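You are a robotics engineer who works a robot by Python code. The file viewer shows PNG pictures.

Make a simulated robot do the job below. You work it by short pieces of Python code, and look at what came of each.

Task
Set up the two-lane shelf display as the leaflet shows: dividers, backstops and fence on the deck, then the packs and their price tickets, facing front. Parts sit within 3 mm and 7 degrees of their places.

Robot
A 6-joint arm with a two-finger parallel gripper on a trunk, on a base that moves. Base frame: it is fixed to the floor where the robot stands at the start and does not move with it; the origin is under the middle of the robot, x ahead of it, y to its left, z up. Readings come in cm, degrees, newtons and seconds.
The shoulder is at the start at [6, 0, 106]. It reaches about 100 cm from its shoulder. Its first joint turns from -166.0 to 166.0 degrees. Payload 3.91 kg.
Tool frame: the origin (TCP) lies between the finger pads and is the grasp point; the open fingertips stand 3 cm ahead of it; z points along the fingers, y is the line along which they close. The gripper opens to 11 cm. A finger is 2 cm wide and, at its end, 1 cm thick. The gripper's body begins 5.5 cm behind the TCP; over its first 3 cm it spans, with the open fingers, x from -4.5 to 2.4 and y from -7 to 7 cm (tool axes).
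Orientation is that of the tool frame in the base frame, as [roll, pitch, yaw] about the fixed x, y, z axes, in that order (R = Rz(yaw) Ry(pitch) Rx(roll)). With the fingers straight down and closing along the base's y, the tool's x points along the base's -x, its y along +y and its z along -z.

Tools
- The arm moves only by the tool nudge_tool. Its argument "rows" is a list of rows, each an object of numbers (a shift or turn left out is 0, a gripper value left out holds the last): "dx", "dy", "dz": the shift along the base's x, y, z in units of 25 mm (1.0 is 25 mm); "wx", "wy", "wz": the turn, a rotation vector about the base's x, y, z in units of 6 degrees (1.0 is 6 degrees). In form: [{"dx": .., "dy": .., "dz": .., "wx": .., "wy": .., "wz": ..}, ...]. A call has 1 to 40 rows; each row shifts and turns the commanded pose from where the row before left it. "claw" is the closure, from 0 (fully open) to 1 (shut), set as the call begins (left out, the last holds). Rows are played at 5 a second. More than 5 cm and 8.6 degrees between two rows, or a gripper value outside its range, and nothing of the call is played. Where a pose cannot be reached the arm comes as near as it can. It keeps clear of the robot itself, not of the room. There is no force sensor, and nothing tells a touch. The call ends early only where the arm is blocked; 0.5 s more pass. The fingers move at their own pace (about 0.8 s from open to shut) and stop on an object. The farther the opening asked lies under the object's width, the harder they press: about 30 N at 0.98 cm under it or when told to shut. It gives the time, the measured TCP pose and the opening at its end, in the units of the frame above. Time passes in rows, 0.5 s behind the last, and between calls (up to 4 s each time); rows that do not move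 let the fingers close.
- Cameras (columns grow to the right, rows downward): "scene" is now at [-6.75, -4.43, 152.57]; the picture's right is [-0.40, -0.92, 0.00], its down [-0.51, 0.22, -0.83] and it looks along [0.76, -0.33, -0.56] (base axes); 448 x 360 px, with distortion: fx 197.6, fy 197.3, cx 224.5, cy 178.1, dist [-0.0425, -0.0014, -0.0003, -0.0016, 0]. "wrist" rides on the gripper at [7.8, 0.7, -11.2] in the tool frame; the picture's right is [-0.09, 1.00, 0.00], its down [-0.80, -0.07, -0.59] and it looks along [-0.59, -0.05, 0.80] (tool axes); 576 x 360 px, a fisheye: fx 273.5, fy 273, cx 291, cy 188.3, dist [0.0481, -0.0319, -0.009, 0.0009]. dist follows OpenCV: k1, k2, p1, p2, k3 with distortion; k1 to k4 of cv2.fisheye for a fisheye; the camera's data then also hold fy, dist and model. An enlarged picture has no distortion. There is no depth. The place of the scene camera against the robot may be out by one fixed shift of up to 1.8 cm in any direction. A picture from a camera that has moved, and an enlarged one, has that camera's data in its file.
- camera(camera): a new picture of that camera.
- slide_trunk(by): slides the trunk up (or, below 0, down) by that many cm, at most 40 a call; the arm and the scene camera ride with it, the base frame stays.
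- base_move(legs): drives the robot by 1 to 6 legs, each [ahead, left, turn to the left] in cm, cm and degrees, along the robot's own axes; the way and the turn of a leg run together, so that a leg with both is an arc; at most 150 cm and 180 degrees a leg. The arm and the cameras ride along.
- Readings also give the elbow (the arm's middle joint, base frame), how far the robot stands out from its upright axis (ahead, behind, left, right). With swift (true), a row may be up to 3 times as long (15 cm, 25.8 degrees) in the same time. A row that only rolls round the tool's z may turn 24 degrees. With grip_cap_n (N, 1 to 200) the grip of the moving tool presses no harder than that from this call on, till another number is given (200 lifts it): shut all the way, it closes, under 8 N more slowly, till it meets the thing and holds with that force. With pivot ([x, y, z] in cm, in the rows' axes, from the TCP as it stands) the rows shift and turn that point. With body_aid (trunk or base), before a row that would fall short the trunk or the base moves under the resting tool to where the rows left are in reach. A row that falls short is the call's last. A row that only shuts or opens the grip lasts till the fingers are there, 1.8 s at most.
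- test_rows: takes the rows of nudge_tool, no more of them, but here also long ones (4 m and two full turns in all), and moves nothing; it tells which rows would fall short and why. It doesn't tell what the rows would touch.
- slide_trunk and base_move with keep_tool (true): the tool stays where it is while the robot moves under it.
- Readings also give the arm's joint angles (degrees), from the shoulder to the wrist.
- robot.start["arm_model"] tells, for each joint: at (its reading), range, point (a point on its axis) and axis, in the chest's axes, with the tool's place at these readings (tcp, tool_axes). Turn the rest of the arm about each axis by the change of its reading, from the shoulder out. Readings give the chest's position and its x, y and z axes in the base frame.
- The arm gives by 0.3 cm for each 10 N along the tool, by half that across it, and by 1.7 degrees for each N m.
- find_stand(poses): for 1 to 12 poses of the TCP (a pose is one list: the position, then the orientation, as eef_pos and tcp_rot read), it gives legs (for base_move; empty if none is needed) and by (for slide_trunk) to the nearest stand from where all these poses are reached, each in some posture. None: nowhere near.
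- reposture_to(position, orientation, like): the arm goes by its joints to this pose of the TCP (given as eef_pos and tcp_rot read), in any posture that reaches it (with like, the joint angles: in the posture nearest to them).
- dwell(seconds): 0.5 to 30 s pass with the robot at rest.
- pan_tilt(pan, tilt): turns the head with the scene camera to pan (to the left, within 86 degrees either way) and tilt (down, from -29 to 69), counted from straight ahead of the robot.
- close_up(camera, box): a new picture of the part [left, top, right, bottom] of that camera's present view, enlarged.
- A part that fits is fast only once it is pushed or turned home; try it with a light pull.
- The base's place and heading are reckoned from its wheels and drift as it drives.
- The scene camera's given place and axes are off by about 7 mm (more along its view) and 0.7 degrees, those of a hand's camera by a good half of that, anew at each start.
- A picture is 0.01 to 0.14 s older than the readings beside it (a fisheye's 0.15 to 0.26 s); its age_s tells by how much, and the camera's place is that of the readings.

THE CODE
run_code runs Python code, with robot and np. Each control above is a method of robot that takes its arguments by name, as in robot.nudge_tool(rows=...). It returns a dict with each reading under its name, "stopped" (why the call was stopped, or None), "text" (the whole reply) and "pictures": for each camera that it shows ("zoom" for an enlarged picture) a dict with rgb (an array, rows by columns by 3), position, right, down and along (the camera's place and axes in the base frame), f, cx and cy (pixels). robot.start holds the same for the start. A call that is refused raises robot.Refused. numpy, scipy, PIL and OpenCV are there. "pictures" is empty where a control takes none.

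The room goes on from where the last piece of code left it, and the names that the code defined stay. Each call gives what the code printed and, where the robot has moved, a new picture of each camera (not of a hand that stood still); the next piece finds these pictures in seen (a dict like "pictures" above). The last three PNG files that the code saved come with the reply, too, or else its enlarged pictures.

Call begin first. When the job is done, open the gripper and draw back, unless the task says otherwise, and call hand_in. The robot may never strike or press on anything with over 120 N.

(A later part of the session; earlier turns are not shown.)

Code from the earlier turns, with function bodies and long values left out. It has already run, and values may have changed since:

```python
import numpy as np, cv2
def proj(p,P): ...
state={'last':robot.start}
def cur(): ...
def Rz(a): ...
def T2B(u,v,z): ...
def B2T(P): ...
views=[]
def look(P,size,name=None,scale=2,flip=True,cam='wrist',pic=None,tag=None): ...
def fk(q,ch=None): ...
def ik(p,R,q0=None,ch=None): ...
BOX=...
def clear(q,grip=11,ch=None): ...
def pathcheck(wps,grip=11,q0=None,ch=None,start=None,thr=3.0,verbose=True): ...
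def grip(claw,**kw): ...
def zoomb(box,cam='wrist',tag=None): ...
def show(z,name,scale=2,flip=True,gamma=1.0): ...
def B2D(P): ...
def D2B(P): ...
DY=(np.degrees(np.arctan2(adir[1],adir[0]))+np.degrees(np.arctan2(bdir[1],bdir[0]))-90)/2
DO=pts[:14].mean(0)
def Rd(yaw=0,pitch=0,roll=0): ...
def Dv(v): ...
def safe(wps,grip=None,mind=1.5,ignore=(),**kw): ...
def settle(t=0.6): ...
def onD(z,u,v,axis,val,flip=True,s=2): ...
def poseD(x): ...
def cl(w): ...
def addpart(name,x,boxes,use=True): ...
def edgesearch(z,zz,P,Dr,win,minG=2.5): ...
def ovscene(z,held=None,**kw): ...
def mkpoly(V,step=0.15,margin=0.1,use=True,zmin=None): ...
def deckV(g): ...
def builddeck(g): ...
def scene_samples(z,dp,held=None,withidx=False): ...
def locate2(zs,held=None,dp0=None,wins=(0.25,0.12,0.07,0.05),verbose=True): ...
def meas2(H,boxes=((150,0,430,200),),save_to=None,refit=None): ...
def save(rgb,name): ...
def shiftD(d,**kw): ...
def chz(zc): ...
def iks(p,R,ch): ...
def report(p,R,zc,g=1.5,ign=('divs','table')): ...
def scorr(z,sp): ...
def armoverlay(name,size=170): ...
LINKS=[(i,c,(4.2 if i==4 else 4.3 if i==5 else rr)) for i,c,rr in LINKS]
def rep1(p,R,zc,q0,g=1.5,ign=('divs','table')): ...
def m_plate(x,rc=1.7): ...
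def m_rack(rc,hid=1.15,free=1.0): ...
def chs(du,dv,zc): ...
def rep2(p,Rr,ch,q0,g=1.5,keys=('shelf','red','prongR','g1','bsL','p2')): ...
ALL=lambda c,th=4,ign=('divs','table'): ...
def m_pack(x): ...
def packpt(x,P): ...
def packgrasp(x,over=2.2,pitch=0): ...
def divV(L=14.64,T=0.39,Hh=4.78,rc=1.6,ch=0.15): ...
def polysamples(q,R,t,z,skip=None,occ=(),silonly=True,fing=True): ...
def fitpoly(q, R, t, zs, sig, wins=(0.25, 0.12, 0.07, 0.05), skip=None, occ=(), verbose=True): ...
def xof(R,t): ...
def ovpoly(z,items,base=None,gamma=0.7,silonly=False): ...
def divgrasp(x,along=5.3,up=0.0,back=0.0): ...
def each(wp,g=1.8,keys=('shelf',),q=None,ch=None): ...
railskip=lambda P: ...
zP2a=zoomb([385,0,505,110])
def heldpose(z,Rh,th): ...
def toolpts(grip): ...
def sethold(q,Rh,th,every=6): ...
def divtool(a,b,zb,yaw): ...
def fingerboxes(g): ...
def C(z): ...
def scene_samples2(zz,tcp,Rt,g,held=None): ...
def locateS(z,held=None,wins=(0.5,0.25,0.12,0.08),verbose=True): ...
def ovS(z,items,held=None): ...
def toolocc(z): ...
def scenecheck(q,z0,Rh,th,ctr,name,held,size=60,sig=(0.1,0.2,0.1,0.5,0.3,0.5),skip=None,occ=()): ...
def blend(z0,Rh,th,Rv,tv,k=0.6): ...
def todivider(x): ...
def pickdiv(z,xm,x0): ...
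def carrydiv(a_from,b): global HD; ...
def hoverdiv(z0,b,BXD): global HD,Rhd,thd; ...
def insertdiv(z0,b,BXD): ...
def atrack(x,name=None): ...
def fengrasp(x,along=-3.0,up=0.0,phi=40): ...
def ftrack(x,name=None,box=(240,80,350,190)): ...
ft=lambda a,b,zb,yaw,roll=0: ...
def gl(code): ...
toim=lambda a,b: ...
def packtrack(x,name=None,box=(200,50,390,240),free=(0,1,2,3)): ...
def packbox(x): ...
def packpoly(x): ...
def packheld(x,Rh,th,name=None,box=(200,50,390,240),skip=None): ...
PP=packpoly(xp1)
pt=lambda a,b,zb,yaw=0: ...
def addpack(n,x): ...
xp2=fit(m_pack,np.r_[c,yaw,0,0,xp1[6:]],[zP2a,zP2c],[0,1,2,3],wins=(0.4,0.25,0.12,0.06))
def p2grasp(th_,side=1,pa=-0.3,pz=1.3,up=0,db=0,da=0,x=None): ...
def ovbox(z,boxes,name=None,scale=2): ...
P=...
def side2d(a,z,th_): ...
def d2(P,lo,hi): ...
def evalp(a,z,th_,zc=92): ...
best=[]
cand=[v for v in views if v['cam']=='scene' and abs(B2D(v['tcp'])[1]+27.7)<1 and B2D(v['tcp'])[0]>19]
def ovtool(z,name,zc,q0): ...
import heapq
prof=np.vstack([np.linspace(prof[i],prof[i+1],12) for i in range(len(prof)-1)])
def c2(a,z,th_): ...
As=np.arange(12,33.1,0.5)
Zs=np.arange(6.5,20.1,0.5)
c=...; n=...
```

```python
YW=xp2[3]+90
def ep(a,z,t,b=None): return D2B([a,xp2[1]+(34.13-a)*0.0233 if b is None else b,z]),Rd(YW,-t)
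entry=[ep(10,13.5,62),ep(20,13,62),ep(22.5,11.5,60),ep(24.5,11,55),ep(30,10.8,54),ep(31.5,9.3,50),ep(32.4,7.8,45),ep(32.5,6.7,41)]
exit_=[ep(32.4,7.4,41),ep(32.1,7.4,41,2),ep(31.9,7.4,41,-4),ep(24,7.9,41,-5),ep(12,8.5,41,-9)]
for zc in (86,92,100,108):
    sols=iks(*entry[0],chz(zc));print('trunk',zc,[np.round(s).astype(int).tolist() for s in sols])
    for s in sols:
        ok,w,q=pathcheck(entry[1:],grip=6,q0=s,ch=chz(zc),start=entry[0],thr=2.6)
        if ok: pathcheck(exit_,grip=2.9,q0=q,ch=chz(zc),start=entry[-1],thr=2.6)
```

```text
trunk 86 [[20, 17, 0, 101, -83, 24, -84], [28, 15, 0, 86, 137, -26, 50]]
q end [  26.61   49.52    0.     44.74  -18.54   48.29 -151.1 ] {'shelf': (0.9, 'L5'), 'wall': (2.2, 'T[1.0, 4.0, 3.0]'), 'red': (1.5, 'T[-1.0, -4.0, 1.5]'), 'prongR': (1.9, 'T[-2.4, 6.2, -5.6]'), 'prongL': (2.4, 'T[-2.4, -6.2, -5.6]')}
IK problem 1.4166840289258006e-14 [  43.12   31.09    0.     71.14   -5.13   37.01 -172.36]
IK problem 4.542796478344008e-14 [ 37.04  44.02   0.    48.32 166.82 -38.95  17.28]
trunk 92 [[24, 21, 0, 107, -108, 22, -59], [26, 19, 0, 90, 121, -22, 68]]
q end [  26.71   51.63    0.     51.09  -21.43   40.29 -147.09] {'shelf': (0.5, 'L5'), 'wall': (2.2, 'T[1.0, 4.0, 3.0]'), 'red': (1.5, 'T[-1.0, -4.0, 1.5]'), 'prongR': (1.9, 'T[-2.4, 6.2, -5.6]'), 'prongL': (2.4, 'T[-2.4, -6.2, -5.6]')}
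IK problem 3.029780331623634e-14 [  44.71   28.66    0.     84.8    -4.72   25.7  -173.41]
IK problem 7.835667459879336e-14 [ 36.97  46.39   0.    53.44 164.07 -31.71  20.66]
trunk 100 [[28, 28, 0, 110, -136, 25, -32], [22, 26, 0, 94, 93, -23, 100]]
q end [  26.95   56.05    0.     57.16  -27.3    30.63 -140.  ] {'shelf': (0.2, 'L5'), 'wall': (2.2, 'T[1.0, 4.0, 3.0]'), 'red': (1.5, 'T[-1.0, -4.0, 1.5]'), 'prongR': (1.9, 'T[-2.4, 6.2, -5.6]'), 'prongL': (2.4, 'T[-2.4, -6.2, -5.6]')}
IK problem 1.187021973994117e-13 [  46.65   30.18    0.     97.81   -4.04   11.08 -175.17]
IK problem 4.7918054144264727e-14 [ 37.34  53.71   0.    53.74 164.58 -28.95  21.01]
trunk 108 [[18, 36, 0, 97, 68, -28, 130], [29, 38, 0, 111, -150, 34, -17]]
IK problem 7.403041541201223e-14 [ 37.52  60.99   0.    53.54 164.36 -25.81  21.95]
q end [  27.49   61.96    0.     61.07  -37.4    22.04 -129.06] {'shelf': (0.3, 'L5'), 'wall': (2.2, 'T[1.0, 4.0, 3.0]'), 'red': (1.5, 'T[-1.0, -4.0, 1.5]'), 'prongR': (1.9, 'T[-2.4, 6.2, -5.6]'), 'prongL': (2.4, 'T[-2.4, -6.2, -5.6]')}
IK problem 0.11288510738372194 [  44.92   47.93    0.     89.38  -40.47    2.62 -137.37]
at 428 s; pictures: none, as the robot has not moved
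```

```python
L5=[l for l in LINKS if l[0]==5];cW=L5[2][1];ax=(L5[0][1]-L5[4][1]);ax/=np.linalg.norm(ax);e1=np.cross(ax,[0,0,1]);e1/=np.linalg.norm(e1);e2=np.cross(ax,e1)
LINKS_old=list(LINKS)
LINKS[:]=[l for l in LINKS if l[0]!=5]+[L5[5]]+[(5,cW+s*ax+2.9*(np.cos(t)*e1+np.sin(t)*e2),1.1) for s in (2.5,0,-2.5,-4) for t in np.linspace(0,2*np.pi,16,endpoint=False)]
ovtool(cand[0],'a.png',97.4,[53.3,55.8,0,55.7,-42.7,70.7,-79.2]);print()
def ep(a,z,t,b=None,dy=0): return D2B([a,xp2[1]+(34.13-a)*0.0233 if b is None else b,z]),Rd(YW+dy,-t)
exit_=[ep(32.4,7.4,41),ep(32.1,7.4,41,2),ep(31.9,7.4,41,-1.5,-2),ep(31,7.6,44,-5,-12),ep(29.8,9.6,53,-6,-16),ep(22,10,50,-5,-18),ep(12,13,41,-3,-25)]
zc=88
s=iks(*entry[0],chz(zc))[0];ok,w,q=pathcheck(entry[1:],grip=6,q0=s,ch=chz(zc),start=entry[0],thr=2.6)
pg,Rg=p2grasp(41);Rv,tv=poseD(xp2);sethold(PP,Rg.T@Rv,Rg.T@(tv-pg),every=3);st=entry[-1]
for w_ in exit_:
    ok,w,q=pathcheck([w_],grip=2.9,q0=q,ch=chz(zc),start=st,thr=2.6);st=w_
sethold(None,None,None)
pre=[(D2B([-1.5,6,16]),Rd(0)),(D2B([0,12,16]),Rd(90)),(D2B([3,14,15.5]),Rd(150,-15)),ep(8,15,38)]
ok,w,q=pathcheck(pre,grip=6)
q,e=ik(*pre[-1],q,chz(zc));print(q);pathcheck(entry[:1],grip=6,q0=q,ch=chz(zc),start=pre[-1])
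```

```text
[ -0.   -0.  -15.3] [  3.    2.4 -20.5] [  3.    2.2 -19.4] [  2.8   1.6 -18.5] [  2.7   0.6 -17.8] [  2.5  -0.5 -17.6] [  2.3  -1.5 -17.8] [  2.1  -2.5 -18.4] [  2.   -3.1 -19.4] [  1.9  -3.3 -20.5] [  2.   -3.1 -21.6] [  2.1  -2.5 -22.5] [  2.3  -1.6 -23.2] [  2.5  -0.5 -23.4] [  2.7   0.6 -23.2] [  2.8   1.6 -22.6] [  3.    2.2 -21.6] [  0.5   2.8 -20.5] [  0.5   2.6 -19.4] [  0.4   2.  -18.5] [  0.2   1.1 -17.8] [  0.    0.  -17.6] [ -0.2  -1.1 -17.8] [ -0.4  -2.  -18.4] [ -0.5  -2.6 -19.4] [ -0.5  -2.9 -20.5] [ -0.5  -2.6 -21.6] [ -0.4  -2.  -22.5] [ -0.2  -1.1 -23.2] [  0.   -0.  -23.4] [  0.2   1.1 -23.2] [  0.4   2.  -22.6] [  0.5   2.6 -21.6] [ -1.9   3.3 -20.5] [ -2.    3.1 -19.4] [ -2.1   2.5 -18.5] [ -2.3   1.6 -17.8] [ -2.5   0.5 -17.6] [ -2.7  -0.6 -17.8] [ -2.8  -1.6 -18.4] [ -2.9  -2.2 -19.4] [ -3.   -2.4 -20.5] [ -2.9  -2.2 -21.6] [ -2.8  -1.6 -22.5] [ -2.7  -0.6 -23.2] [ -2.5   0.5 -23.4] [ -2.3   1.5 -23.2] [ -2.1   2.5 -22.6] [ -2.    3.1 -21.6] [ -3.4   3.6 -20.5] [ -3.4   3.4 -19.4] [ -3.6   2.8 -18.5] [ -3.7   1.8 -17.8] [ -3.9   0.7 -17.6] [ -4.1  -0.4 -17.8] [ -4.3  -1.3 -18.4] [ -4.4  -1.9 -19.4] [ -4.5  -2.1 -20.5] [ -4.4  -1.9 -21.6] [ -4.3  -1.3 -22.5] [ -4.1  -0.4 -23.2] [ -3.9   0.7 -23.4] [ -3.7   1.8 -23.2] [ -3.6   2.7 -22.6] [ -3.4   3.4 -21.6] 
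q end [  26.63   50.1     0.     47.05  -19.4    45.54 -149.85] {'shelf': (1.4, 'T[8.8, 0.7, -12.3]'), 'wall': (2.2, 'T[1.0, 4.0, 3.0]'), 'red': (1.5, 'T[-1.0, -4.0, 1.5]'), 'prongR': (1.9, 'T[-2.4, 6.2, -5.6]'), 'prongL': (2.4, 'T[-2.4, -6.2, -5.6]')}
q end [  26.59   49.73    0.     46.55  -19.15   46.38 -150.19] {'shelf': (1.5, 'L5'), 'wall': (1.4, 'T[-2.5, 1.4, 8.4]'), 'table': (0.7, 'T[-3.0, 1.4, 8.8]')}
q end [  36.69   46.25    0.     51.36  -10.82   42.48 -163.54] {'shelf': (1.5, 'L5'), 'wall': (1.4, 'T[-2.5, 1.4, 8.4]'), 'table': (0.7, 'T[-3.0, 1.4, 8.8]'), 'prongR': (1.0, 'T[-4.4, -1.4, -9.4]')}
q end [  39.39   45.79    0.     52.08  -10.21   42.1  -164.49] {'shelf': (1.7, 'L5'), 'wall': (1.4, 'T[2.5, -1.4, 2.6]'), 'table': (0.7, 'T[-3.0, 1.4, 8.8]')}
q end [  40.52   44.32    0.     57.62  -22.     37.83 -148.18] {'shelf': (1.8, 'L5'), 'wall': (1.5, 'T[-2.9, -1.3, 8.9]'), 'table': (0.8, 'T[-6.0, -0.8, 6.3]'), 'rails': (2.3, 'T[-5.6, 1.4, 5.8]')}
q end [  40.85   40.8     0.     67.57  -42.52   27.46 -126.58] {'shelf': (1.9, 'L5'), 'wall': (1.6, 'T[-2.9, -1.3, 8.9]'), 'table': (1.9, 'T[-6.0, -0.8, 6.3]'), 'rails': (2.5, 'T[-5.6, 1.4, 5.8]')}
q end [  38.96   31.53    0.     81.09  -46.29   28.62 -119.42] {'shelf': (2.0, 'T[8.8, 0.7, -12.3]'), 'rails': (1.5, 'T[-6.0, 0.8, 6.3]')}
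q end [  33.21   20.19    0.     86.81  -36.07   45.29 -120.89] {'shelf': (0.9, 'T[8.8, 0.7, -12.3]'), 'rails': (2.5, 'T[-6.0, 0.8, 6.3]')}
q end [  18.64   29.      0.    104.22  -55.59   21.43 -102.53] {}
[  15.65   17.2     0.     84.59  -26.22   47.89 -135.36]
q end [ 21.57  17.85   0.   103.35 -91.18  22.99 -75.68] {}
at 428 s; pictures: a.png
```

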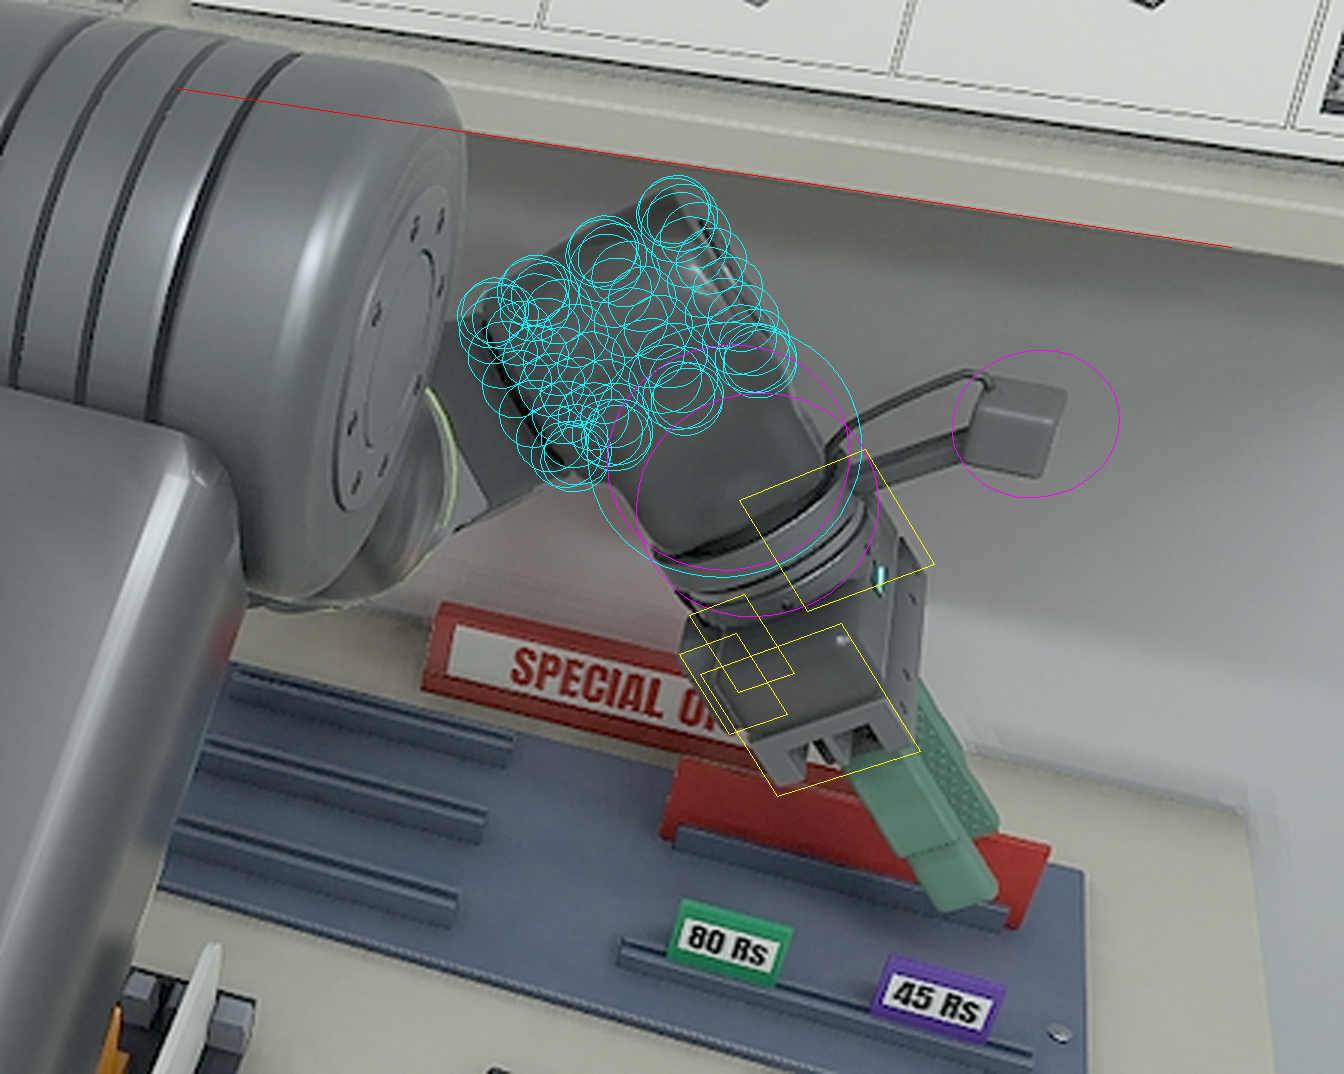

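```python
r=grip(cl(6.0))
r=safe(pre,mind=2)
r=robot.slide_trunk(by=88-state['last']['chest position'][2],keep_tool=True);state['last']=r;print(r['chest position'],r['joint angles'],r['stopped'])
r=safe(entry[:1],mind=2,astep=3);settle()
zw1=zoomb([170,0,410,240]);zw1['dp']=np.zeros(6)
im=ovbox(zw1,['red','prongR','prongL','post']);save(im,'a.png')
```

```text
q end [  18.64   29.      0.    104.22  -55.59   21.43 -102.53] {}
t 430.0 pos [64.34, -19.65, 105.93] rot [-180.0, 0.4, 133.5] grip 5.93 J [27.2, 23.8, 0.0, 92.2, -0.2, 63.6, 19.5] stopped None
t 433.0 pos [69.59, -16.61, 106.18] rot [179.7, -0.4, -136.3] grip 5.93 J [20.9, 27.3, 0.0, 86.7, -0.1, 66.3, -64.5] stopped None
t 435.3 pos [73.33, -17.39, 105.53] rot [179.9, -14.8, -76.7] grip 5.93 J [15.4, 28.8, 0.0, 89.8, -15.7, 55.3, -110.4] stopped None
t 436.9 pos [76.87, -20.77, 105.11] rot [-179.7, -38.2, -47.7] grip 5.93 J [18.9, 28.8, 0.0, 104.4, -55.7, 20.8, -102.8] stopped None
[22.87, 5.83, 88.62] [16.1, 17.0, 0.0, 85.4, -26.1, 46.7, -135.4] None
q end [ 22.03  18.42   0.   103.68 -93.63  22.73 -73.24] {}
t 442.1 pos [78.48, -22.24, 103.61] rot [179.6, -61.7, -47.9] grip 5.93 J [21.4, 18.4, 0.0, 103.2, -91.2, 23.6, -75.4] stopped None
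at 443 s; pictures: scene, wrist, a.png
```

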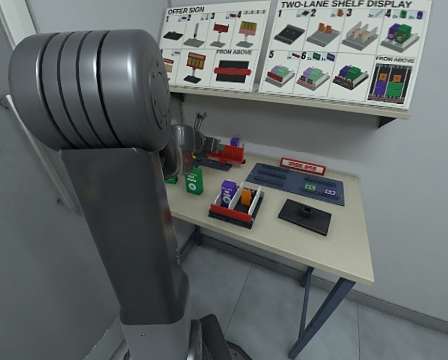

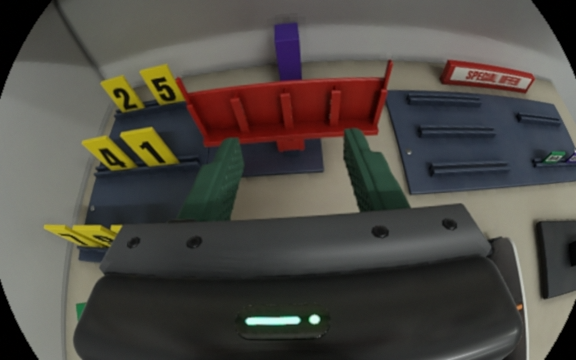

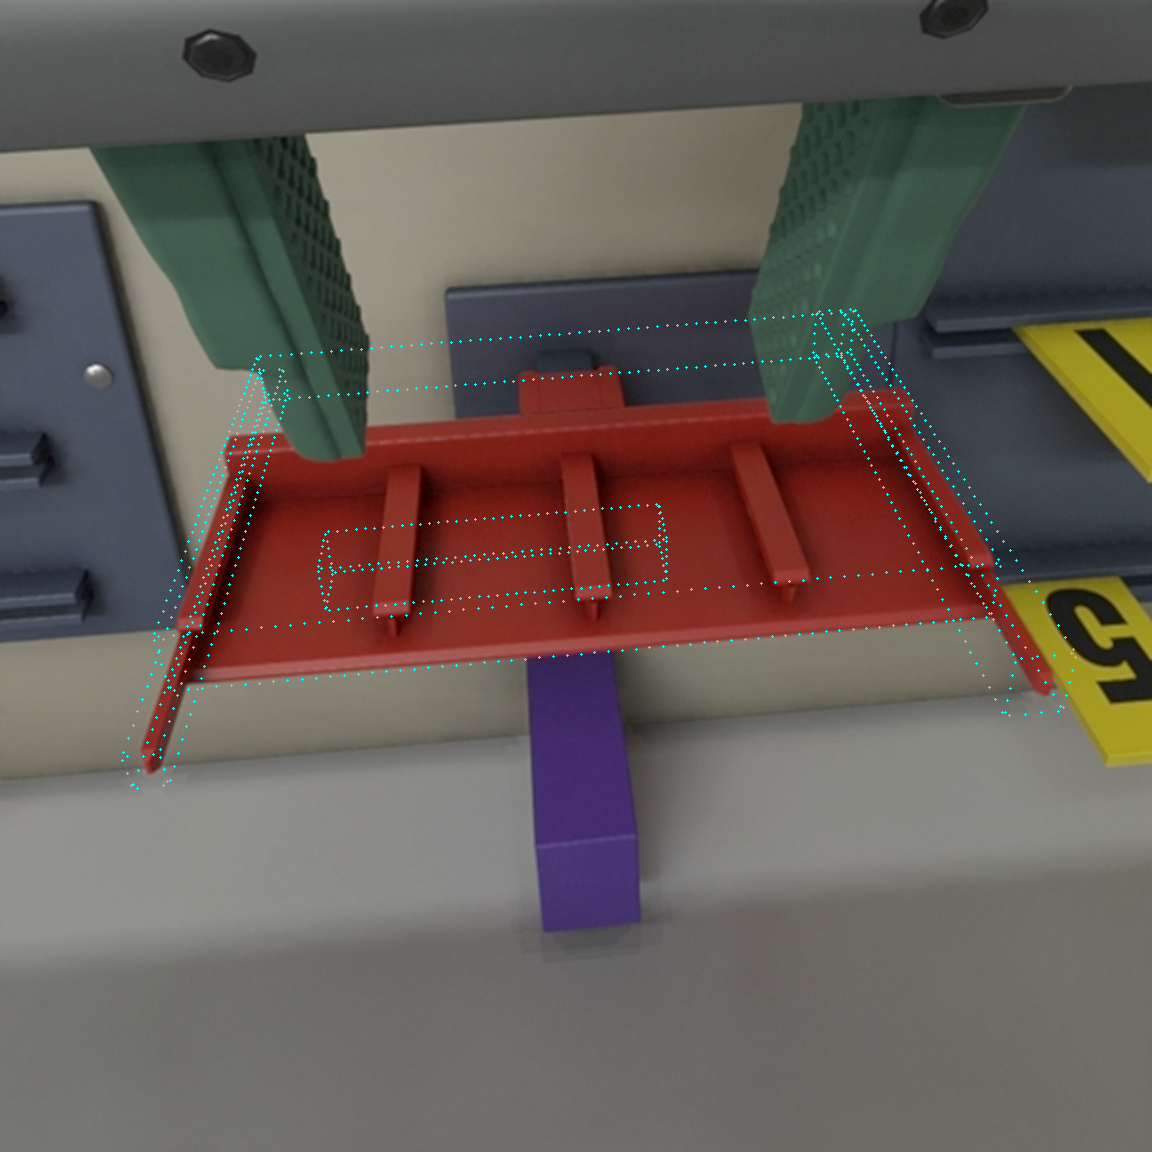

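```python
r=safe(entry[1:3],mind=1.2,step=1.2,astep=2);settle()
zs=look(D2B([18,14,18]),90,cam='scene');show(zs,'a.png',scale=3,gamma=0.7)
print(state['last']['chest position'])
```

```text
q end [ 26.27  33.31   0.    84.41 -77.95  19.07 -91.52] {'shelf': (1.4, 'T[8.8, 0.7, -12.3]'), 'red': (1.5, 'T[-1.0, -4.0, 1.5]')}
t 445.6 pos [85.03, -29.47, 103.03] rot [-179.8, -62.3, -47.9] grip 5.93 J [26.3, 29.2, 0.0, 89.4, -87.6, 18.8, -82.0] stopped None
t 446.6 pos [86.71, -31.37, 101.44] rot [179.9, -60.0, -47.4] grip 5.93 J [26.3, 32.9, 0.0, 84.6, -77.5, 18.9, -92.2] stopped None
[22.91, 5.8, 88.61]
at 447 s; pictures: scene, wrist, a.png
```

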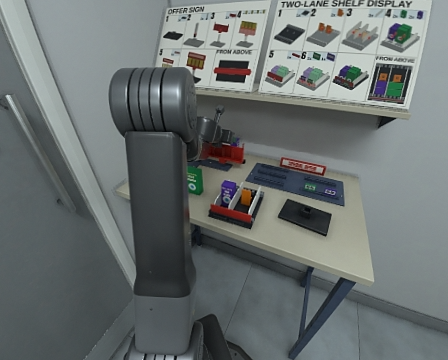

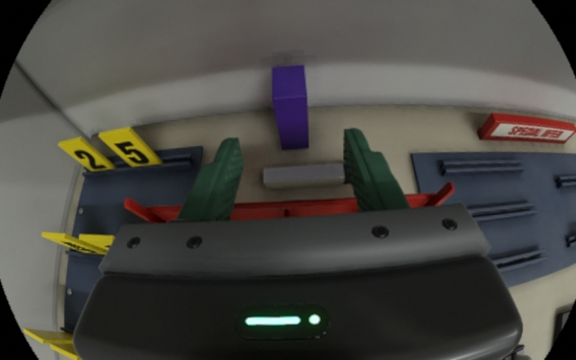

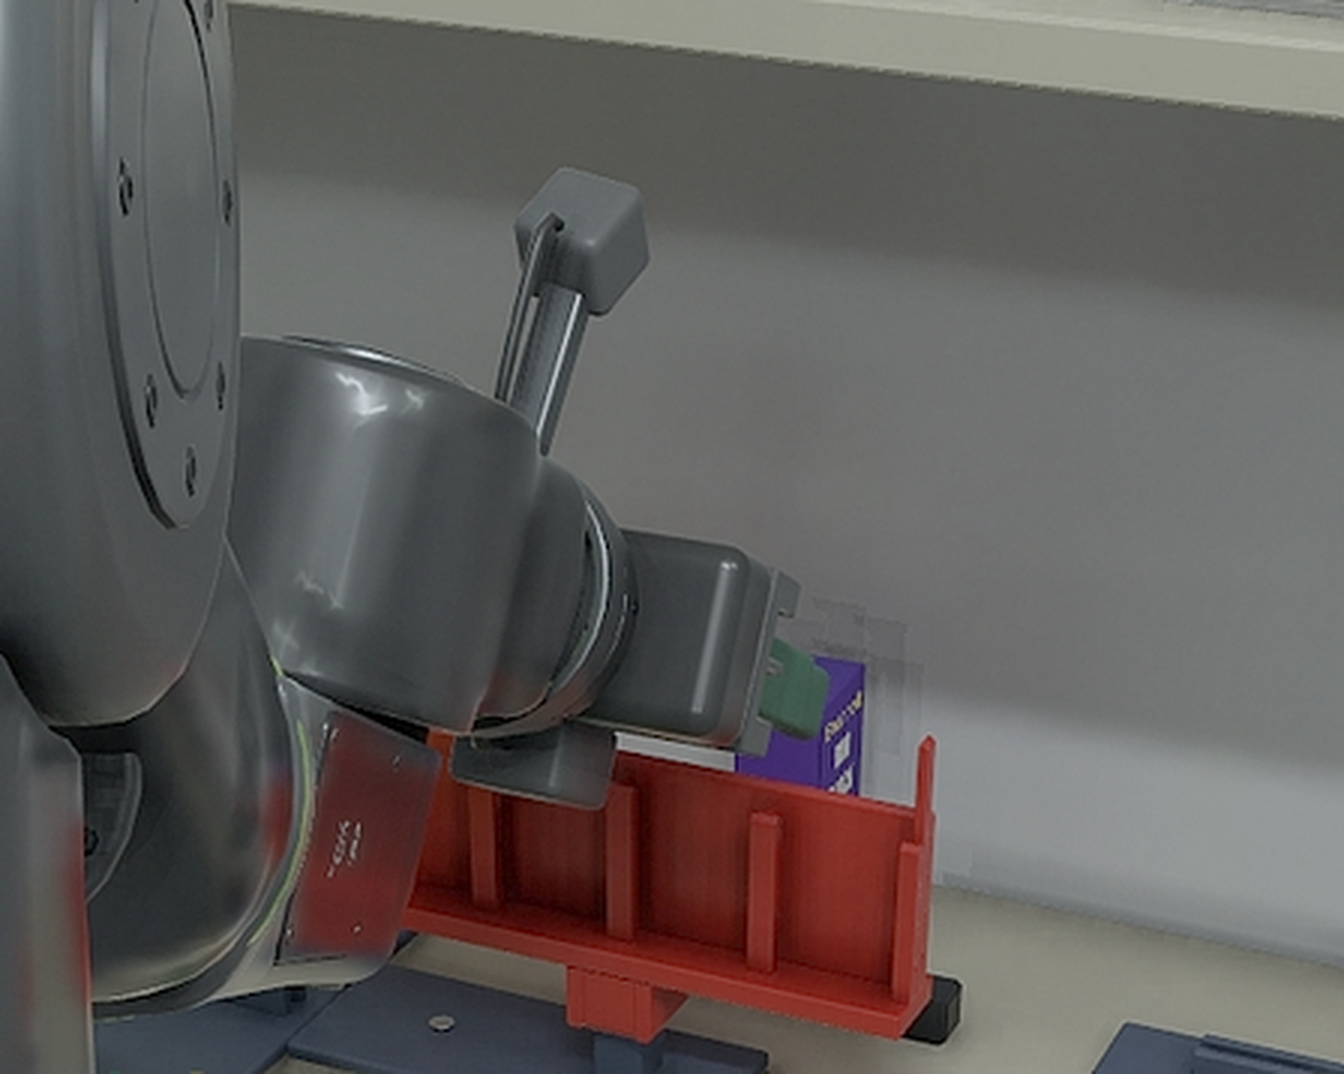

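```python
r=safe(entry[3:6],mind=1.2,step=1.0,astep=2);settle()
zs=look(D2B([20,14,18]),90,cam='scene');show(zs,'b.png',scale=3,gamma=0.7)
z,y,Rh,th=packtrack(xp2,'a.png',box=(215,50,375,210))
```

```text
q end [  26.14   45.91    0.     56.98  -31.31   33.17 -138.63] {'shelf': (1.4, 'T[8.8, 0.7, -12.3]'), 'red': (1.7, 'T[-4.4, -1.4, -5.8]'), 'prongR': (1.9, 'T[-2.4, 6.2, -5.6]'), 'prongL': (2.4, 'T[-2.4, -6.2, -5.6]')}
t 448.2 pos [88.08, -32.91, 101.22] rot [-179.8, -54.9, -48.3] grip 5.93 J [24.7, 35.7, 0.0, 76.3, -52.3, 24.0, -116.2] stopped None
t 449.7 pos [91.83, -37.03, 100.54] rot [180.0, -54.3, -47.8] grip 5.93 J [25.9, 42.5, 0.0, 63.9, -41.1, 27.6, -128.9] stopped None
t 450.6 pos [92.64, -38.13, 99.27] rot [179.9, -49.6, -47.8] grip 5.93 J [26.2, 45.4, 0.0, 57.2, -30.8, 33.7, -139.2] stopped None
fit n 133 med mm 0.052 x [34.403, 14.039, -1.917, 88.79, 0.0, 0.0, 2.86, 4.021, 8.428] sd [0.01, 0.01, 0.03, 0.2]
  top centre in tool [-0.29 -0.26  4.11] turn [-38.6  -38.97  83.59]
at 451 s; pictures: scene, wrist, b.png, a.png
```

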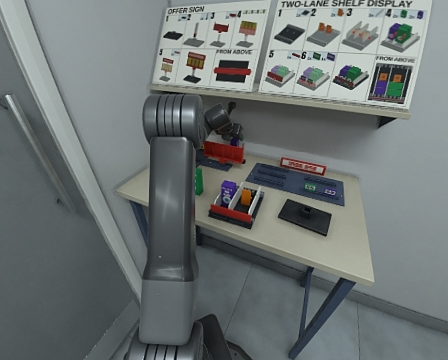

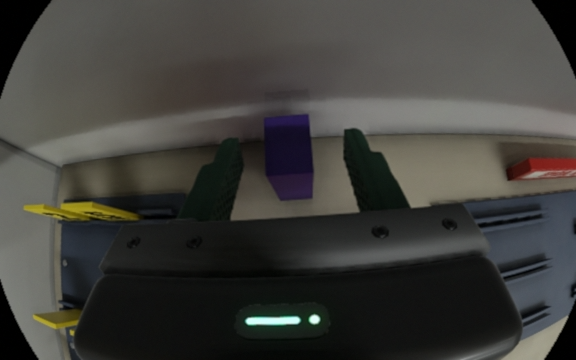

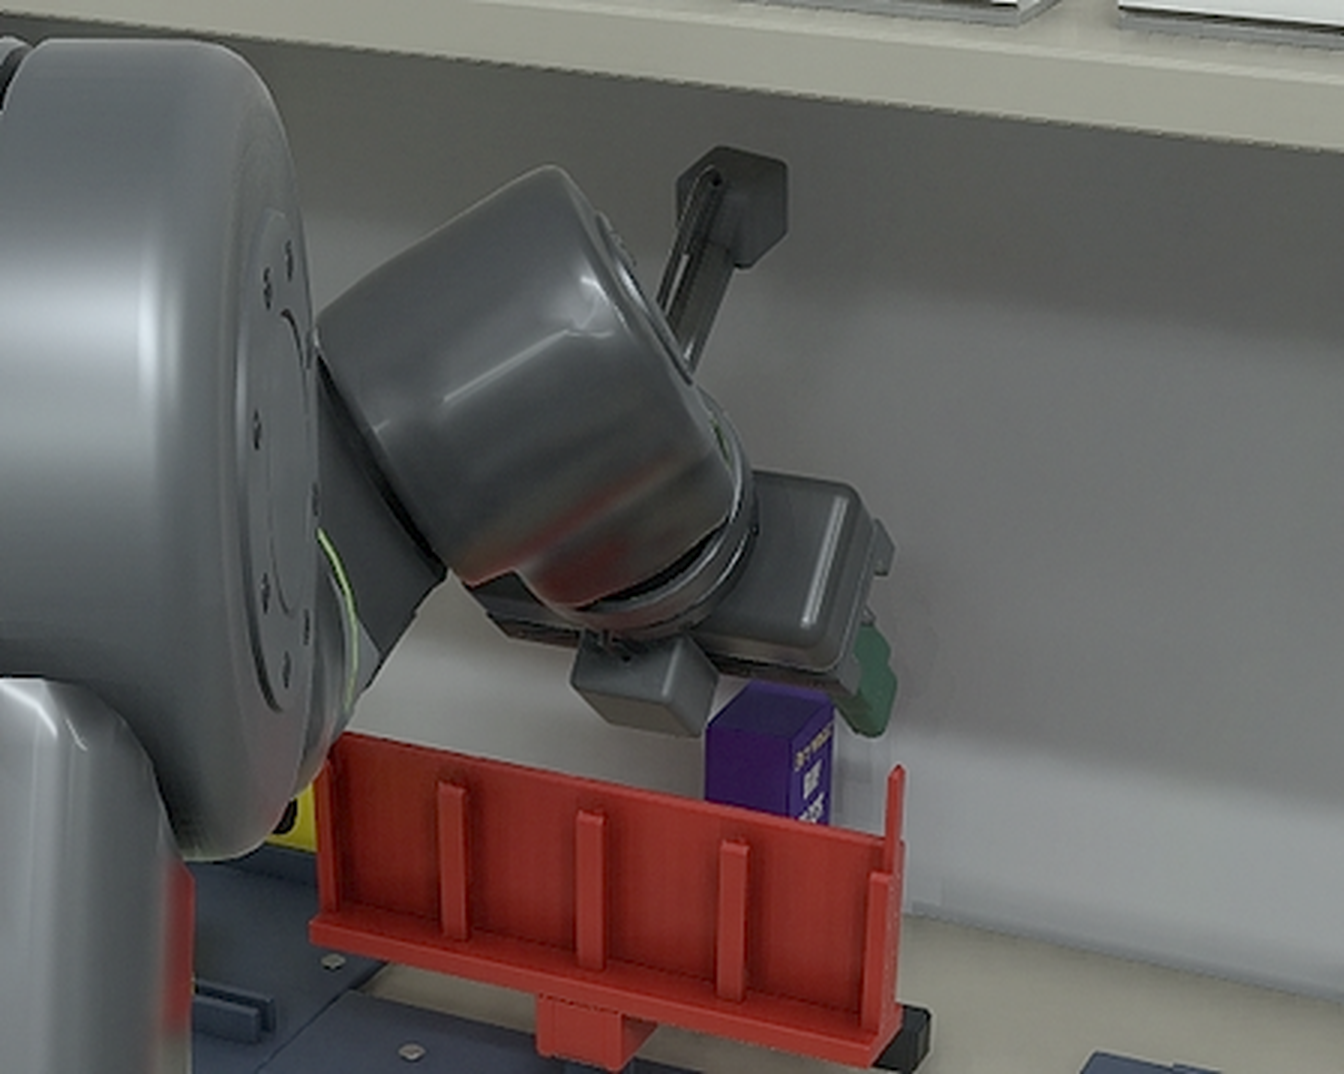

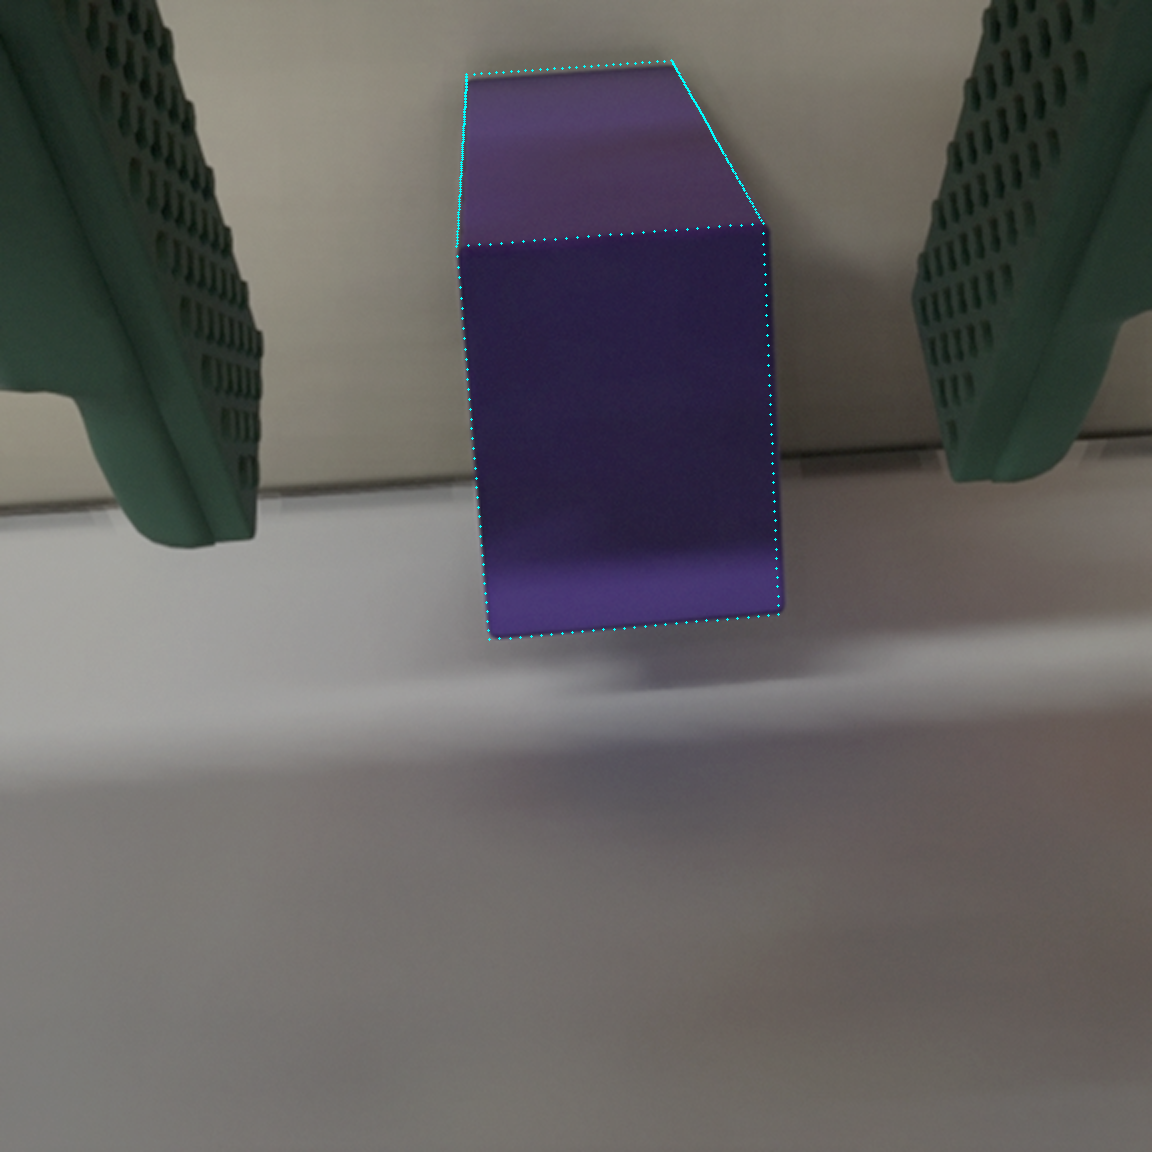

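```python
yp2=y.copy()
p,R=p2grasp(40.5,x=yp2,pa=-0.25,pz=1.35);print(B2D(p))
r=safe([(D2B(B2D(p)+[-0.15,0,1.2]),Rd(yp2[3]+90,-45)),(p,R)],mind=1.2,step=0.7,astep=2);settle()
z,y,Rh,th=packtrack(yp2,'a.png',box=(215,70,375,230))
zs=look(D2B([20,14,18]),90,cam='scene');show(zs,'b.png',scale=3,gamma=0.7)
print('pack x axis in tool',Rh[:,0],'tcp',B2D(C(z)['tcp']))
```

```text
[32.85 14.07  6.68]
q end [  26.8    50.86    0.     46.    -18.86   46.09 -150.42] {'shelf': (1.9, 'L5'), 'wall': (1.8, 'T[1.0, 4.0, 3.0]'), 'red': (2.3, 'T[-4.4, -1.4, -9.4]')}
t 452.9 pos [93.76, -38.94, 98.15] rot [180.0, -45.2, -47.3] grip 5.93 J [26.5, 48.6, 0.0, 50.3, -23.3, 40.1, -146.6] stopped None
t 454.0 pos [93.71, -38.95, 96.69] rot [179.9, -40.2, -47.7] grip 5.93 J [26.8, 50.7, 0.0, 46.3, -19.1, 46.2, -150.2] stopped None
fit n 142 med mm 0.062 x [34.365, 14.052, -1.994, 88.391, 0.0, 0.0, 2.86, 4.021, 8.428] sd [0.01, 0.01, 0.04, 0.31]
  top centre in tool [ 1.04 -0.09  1.22] turn [-31.46 -31.73  86.14]
pack x axis in tool [ 0. -1. -0.] tcp [32.78 14.    6.69]
at 455 s; pictures: scene, wrist, a.png, b.png
```

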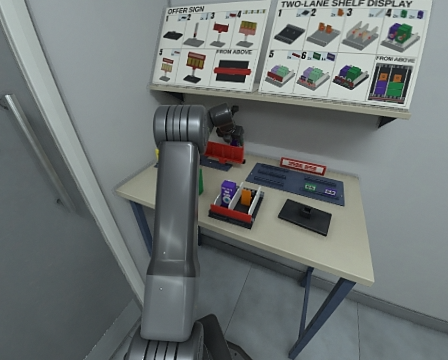

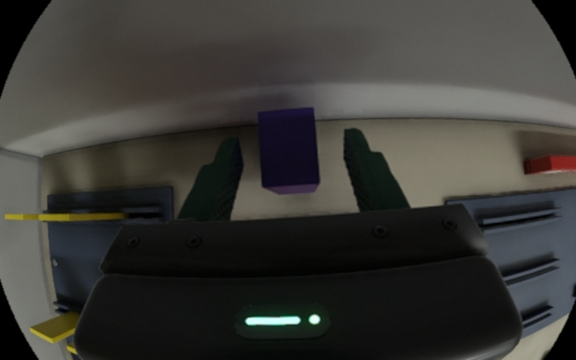

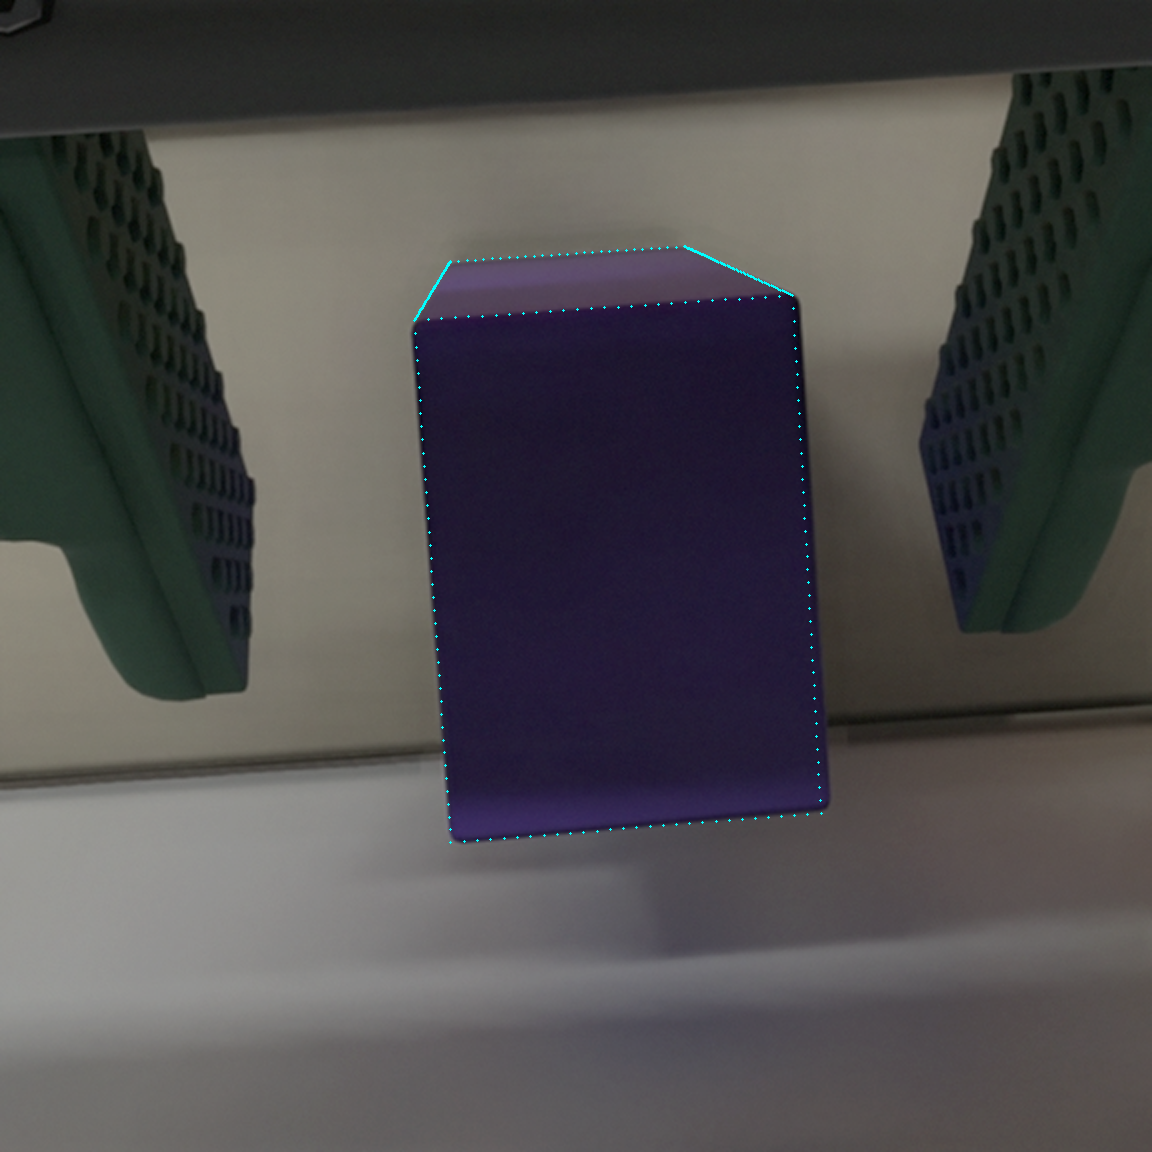

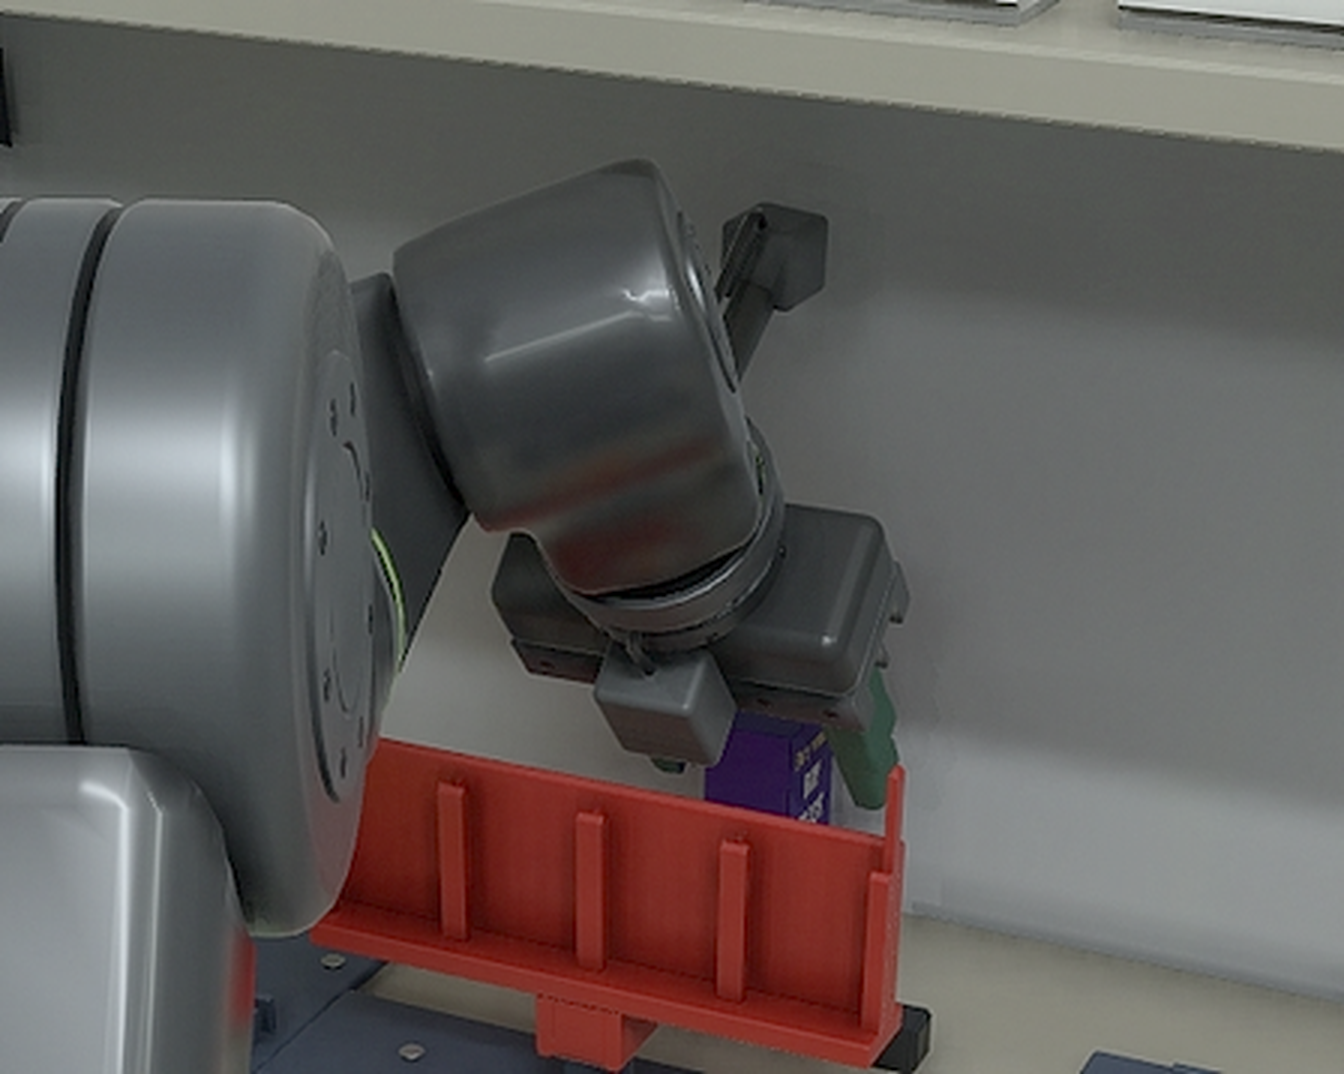

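```python
shiftD([0,0.11,0],step=0.1)
r=grip(cl(3.5));r=grip(1.0,grip_cap_n=18);settle();print(state['last']['grip_width'])
shiftD([-0.1,0,0.8],step=0.25);settle()
xp2n=xp2.copy();xp2n[6]=state['last']['grip_width']-0.03
th=th+[0,0.09,0]
Rhq,thq=packheld(xp2n,Rh,th,'a.png',box=(215,70,375,230))
zs=look(D2B([22,12,12]),90,cam='scene');show(zs,'b.png',scale=3,gamma=0.7)
print(xof(cur()[1]@Rhq,cur()[0]+cur()[1]@thq),B2D(cur()[0]))
```

```text
shift [0.   0.11 0.  ]
2.98
  shift [-0.1  0.   0.8]
fit n 131 med mm 0.067 x [-4.354, -0.006, 7.672, -0.414, 0.305, -0.001] sd [0.03, 0.01, 0.03, 0.33, 0.14, 0.24]
  top centre in tool [ 1.07 -0.02  1.22] turn [-31.55 -31.2   86.35]
[34.26 14.12 -1.33 88.26  0.08 -0.04] [32.65 14.15  7.34]
at 462 s; pictures: scene, wrist, a.png, b.png
```

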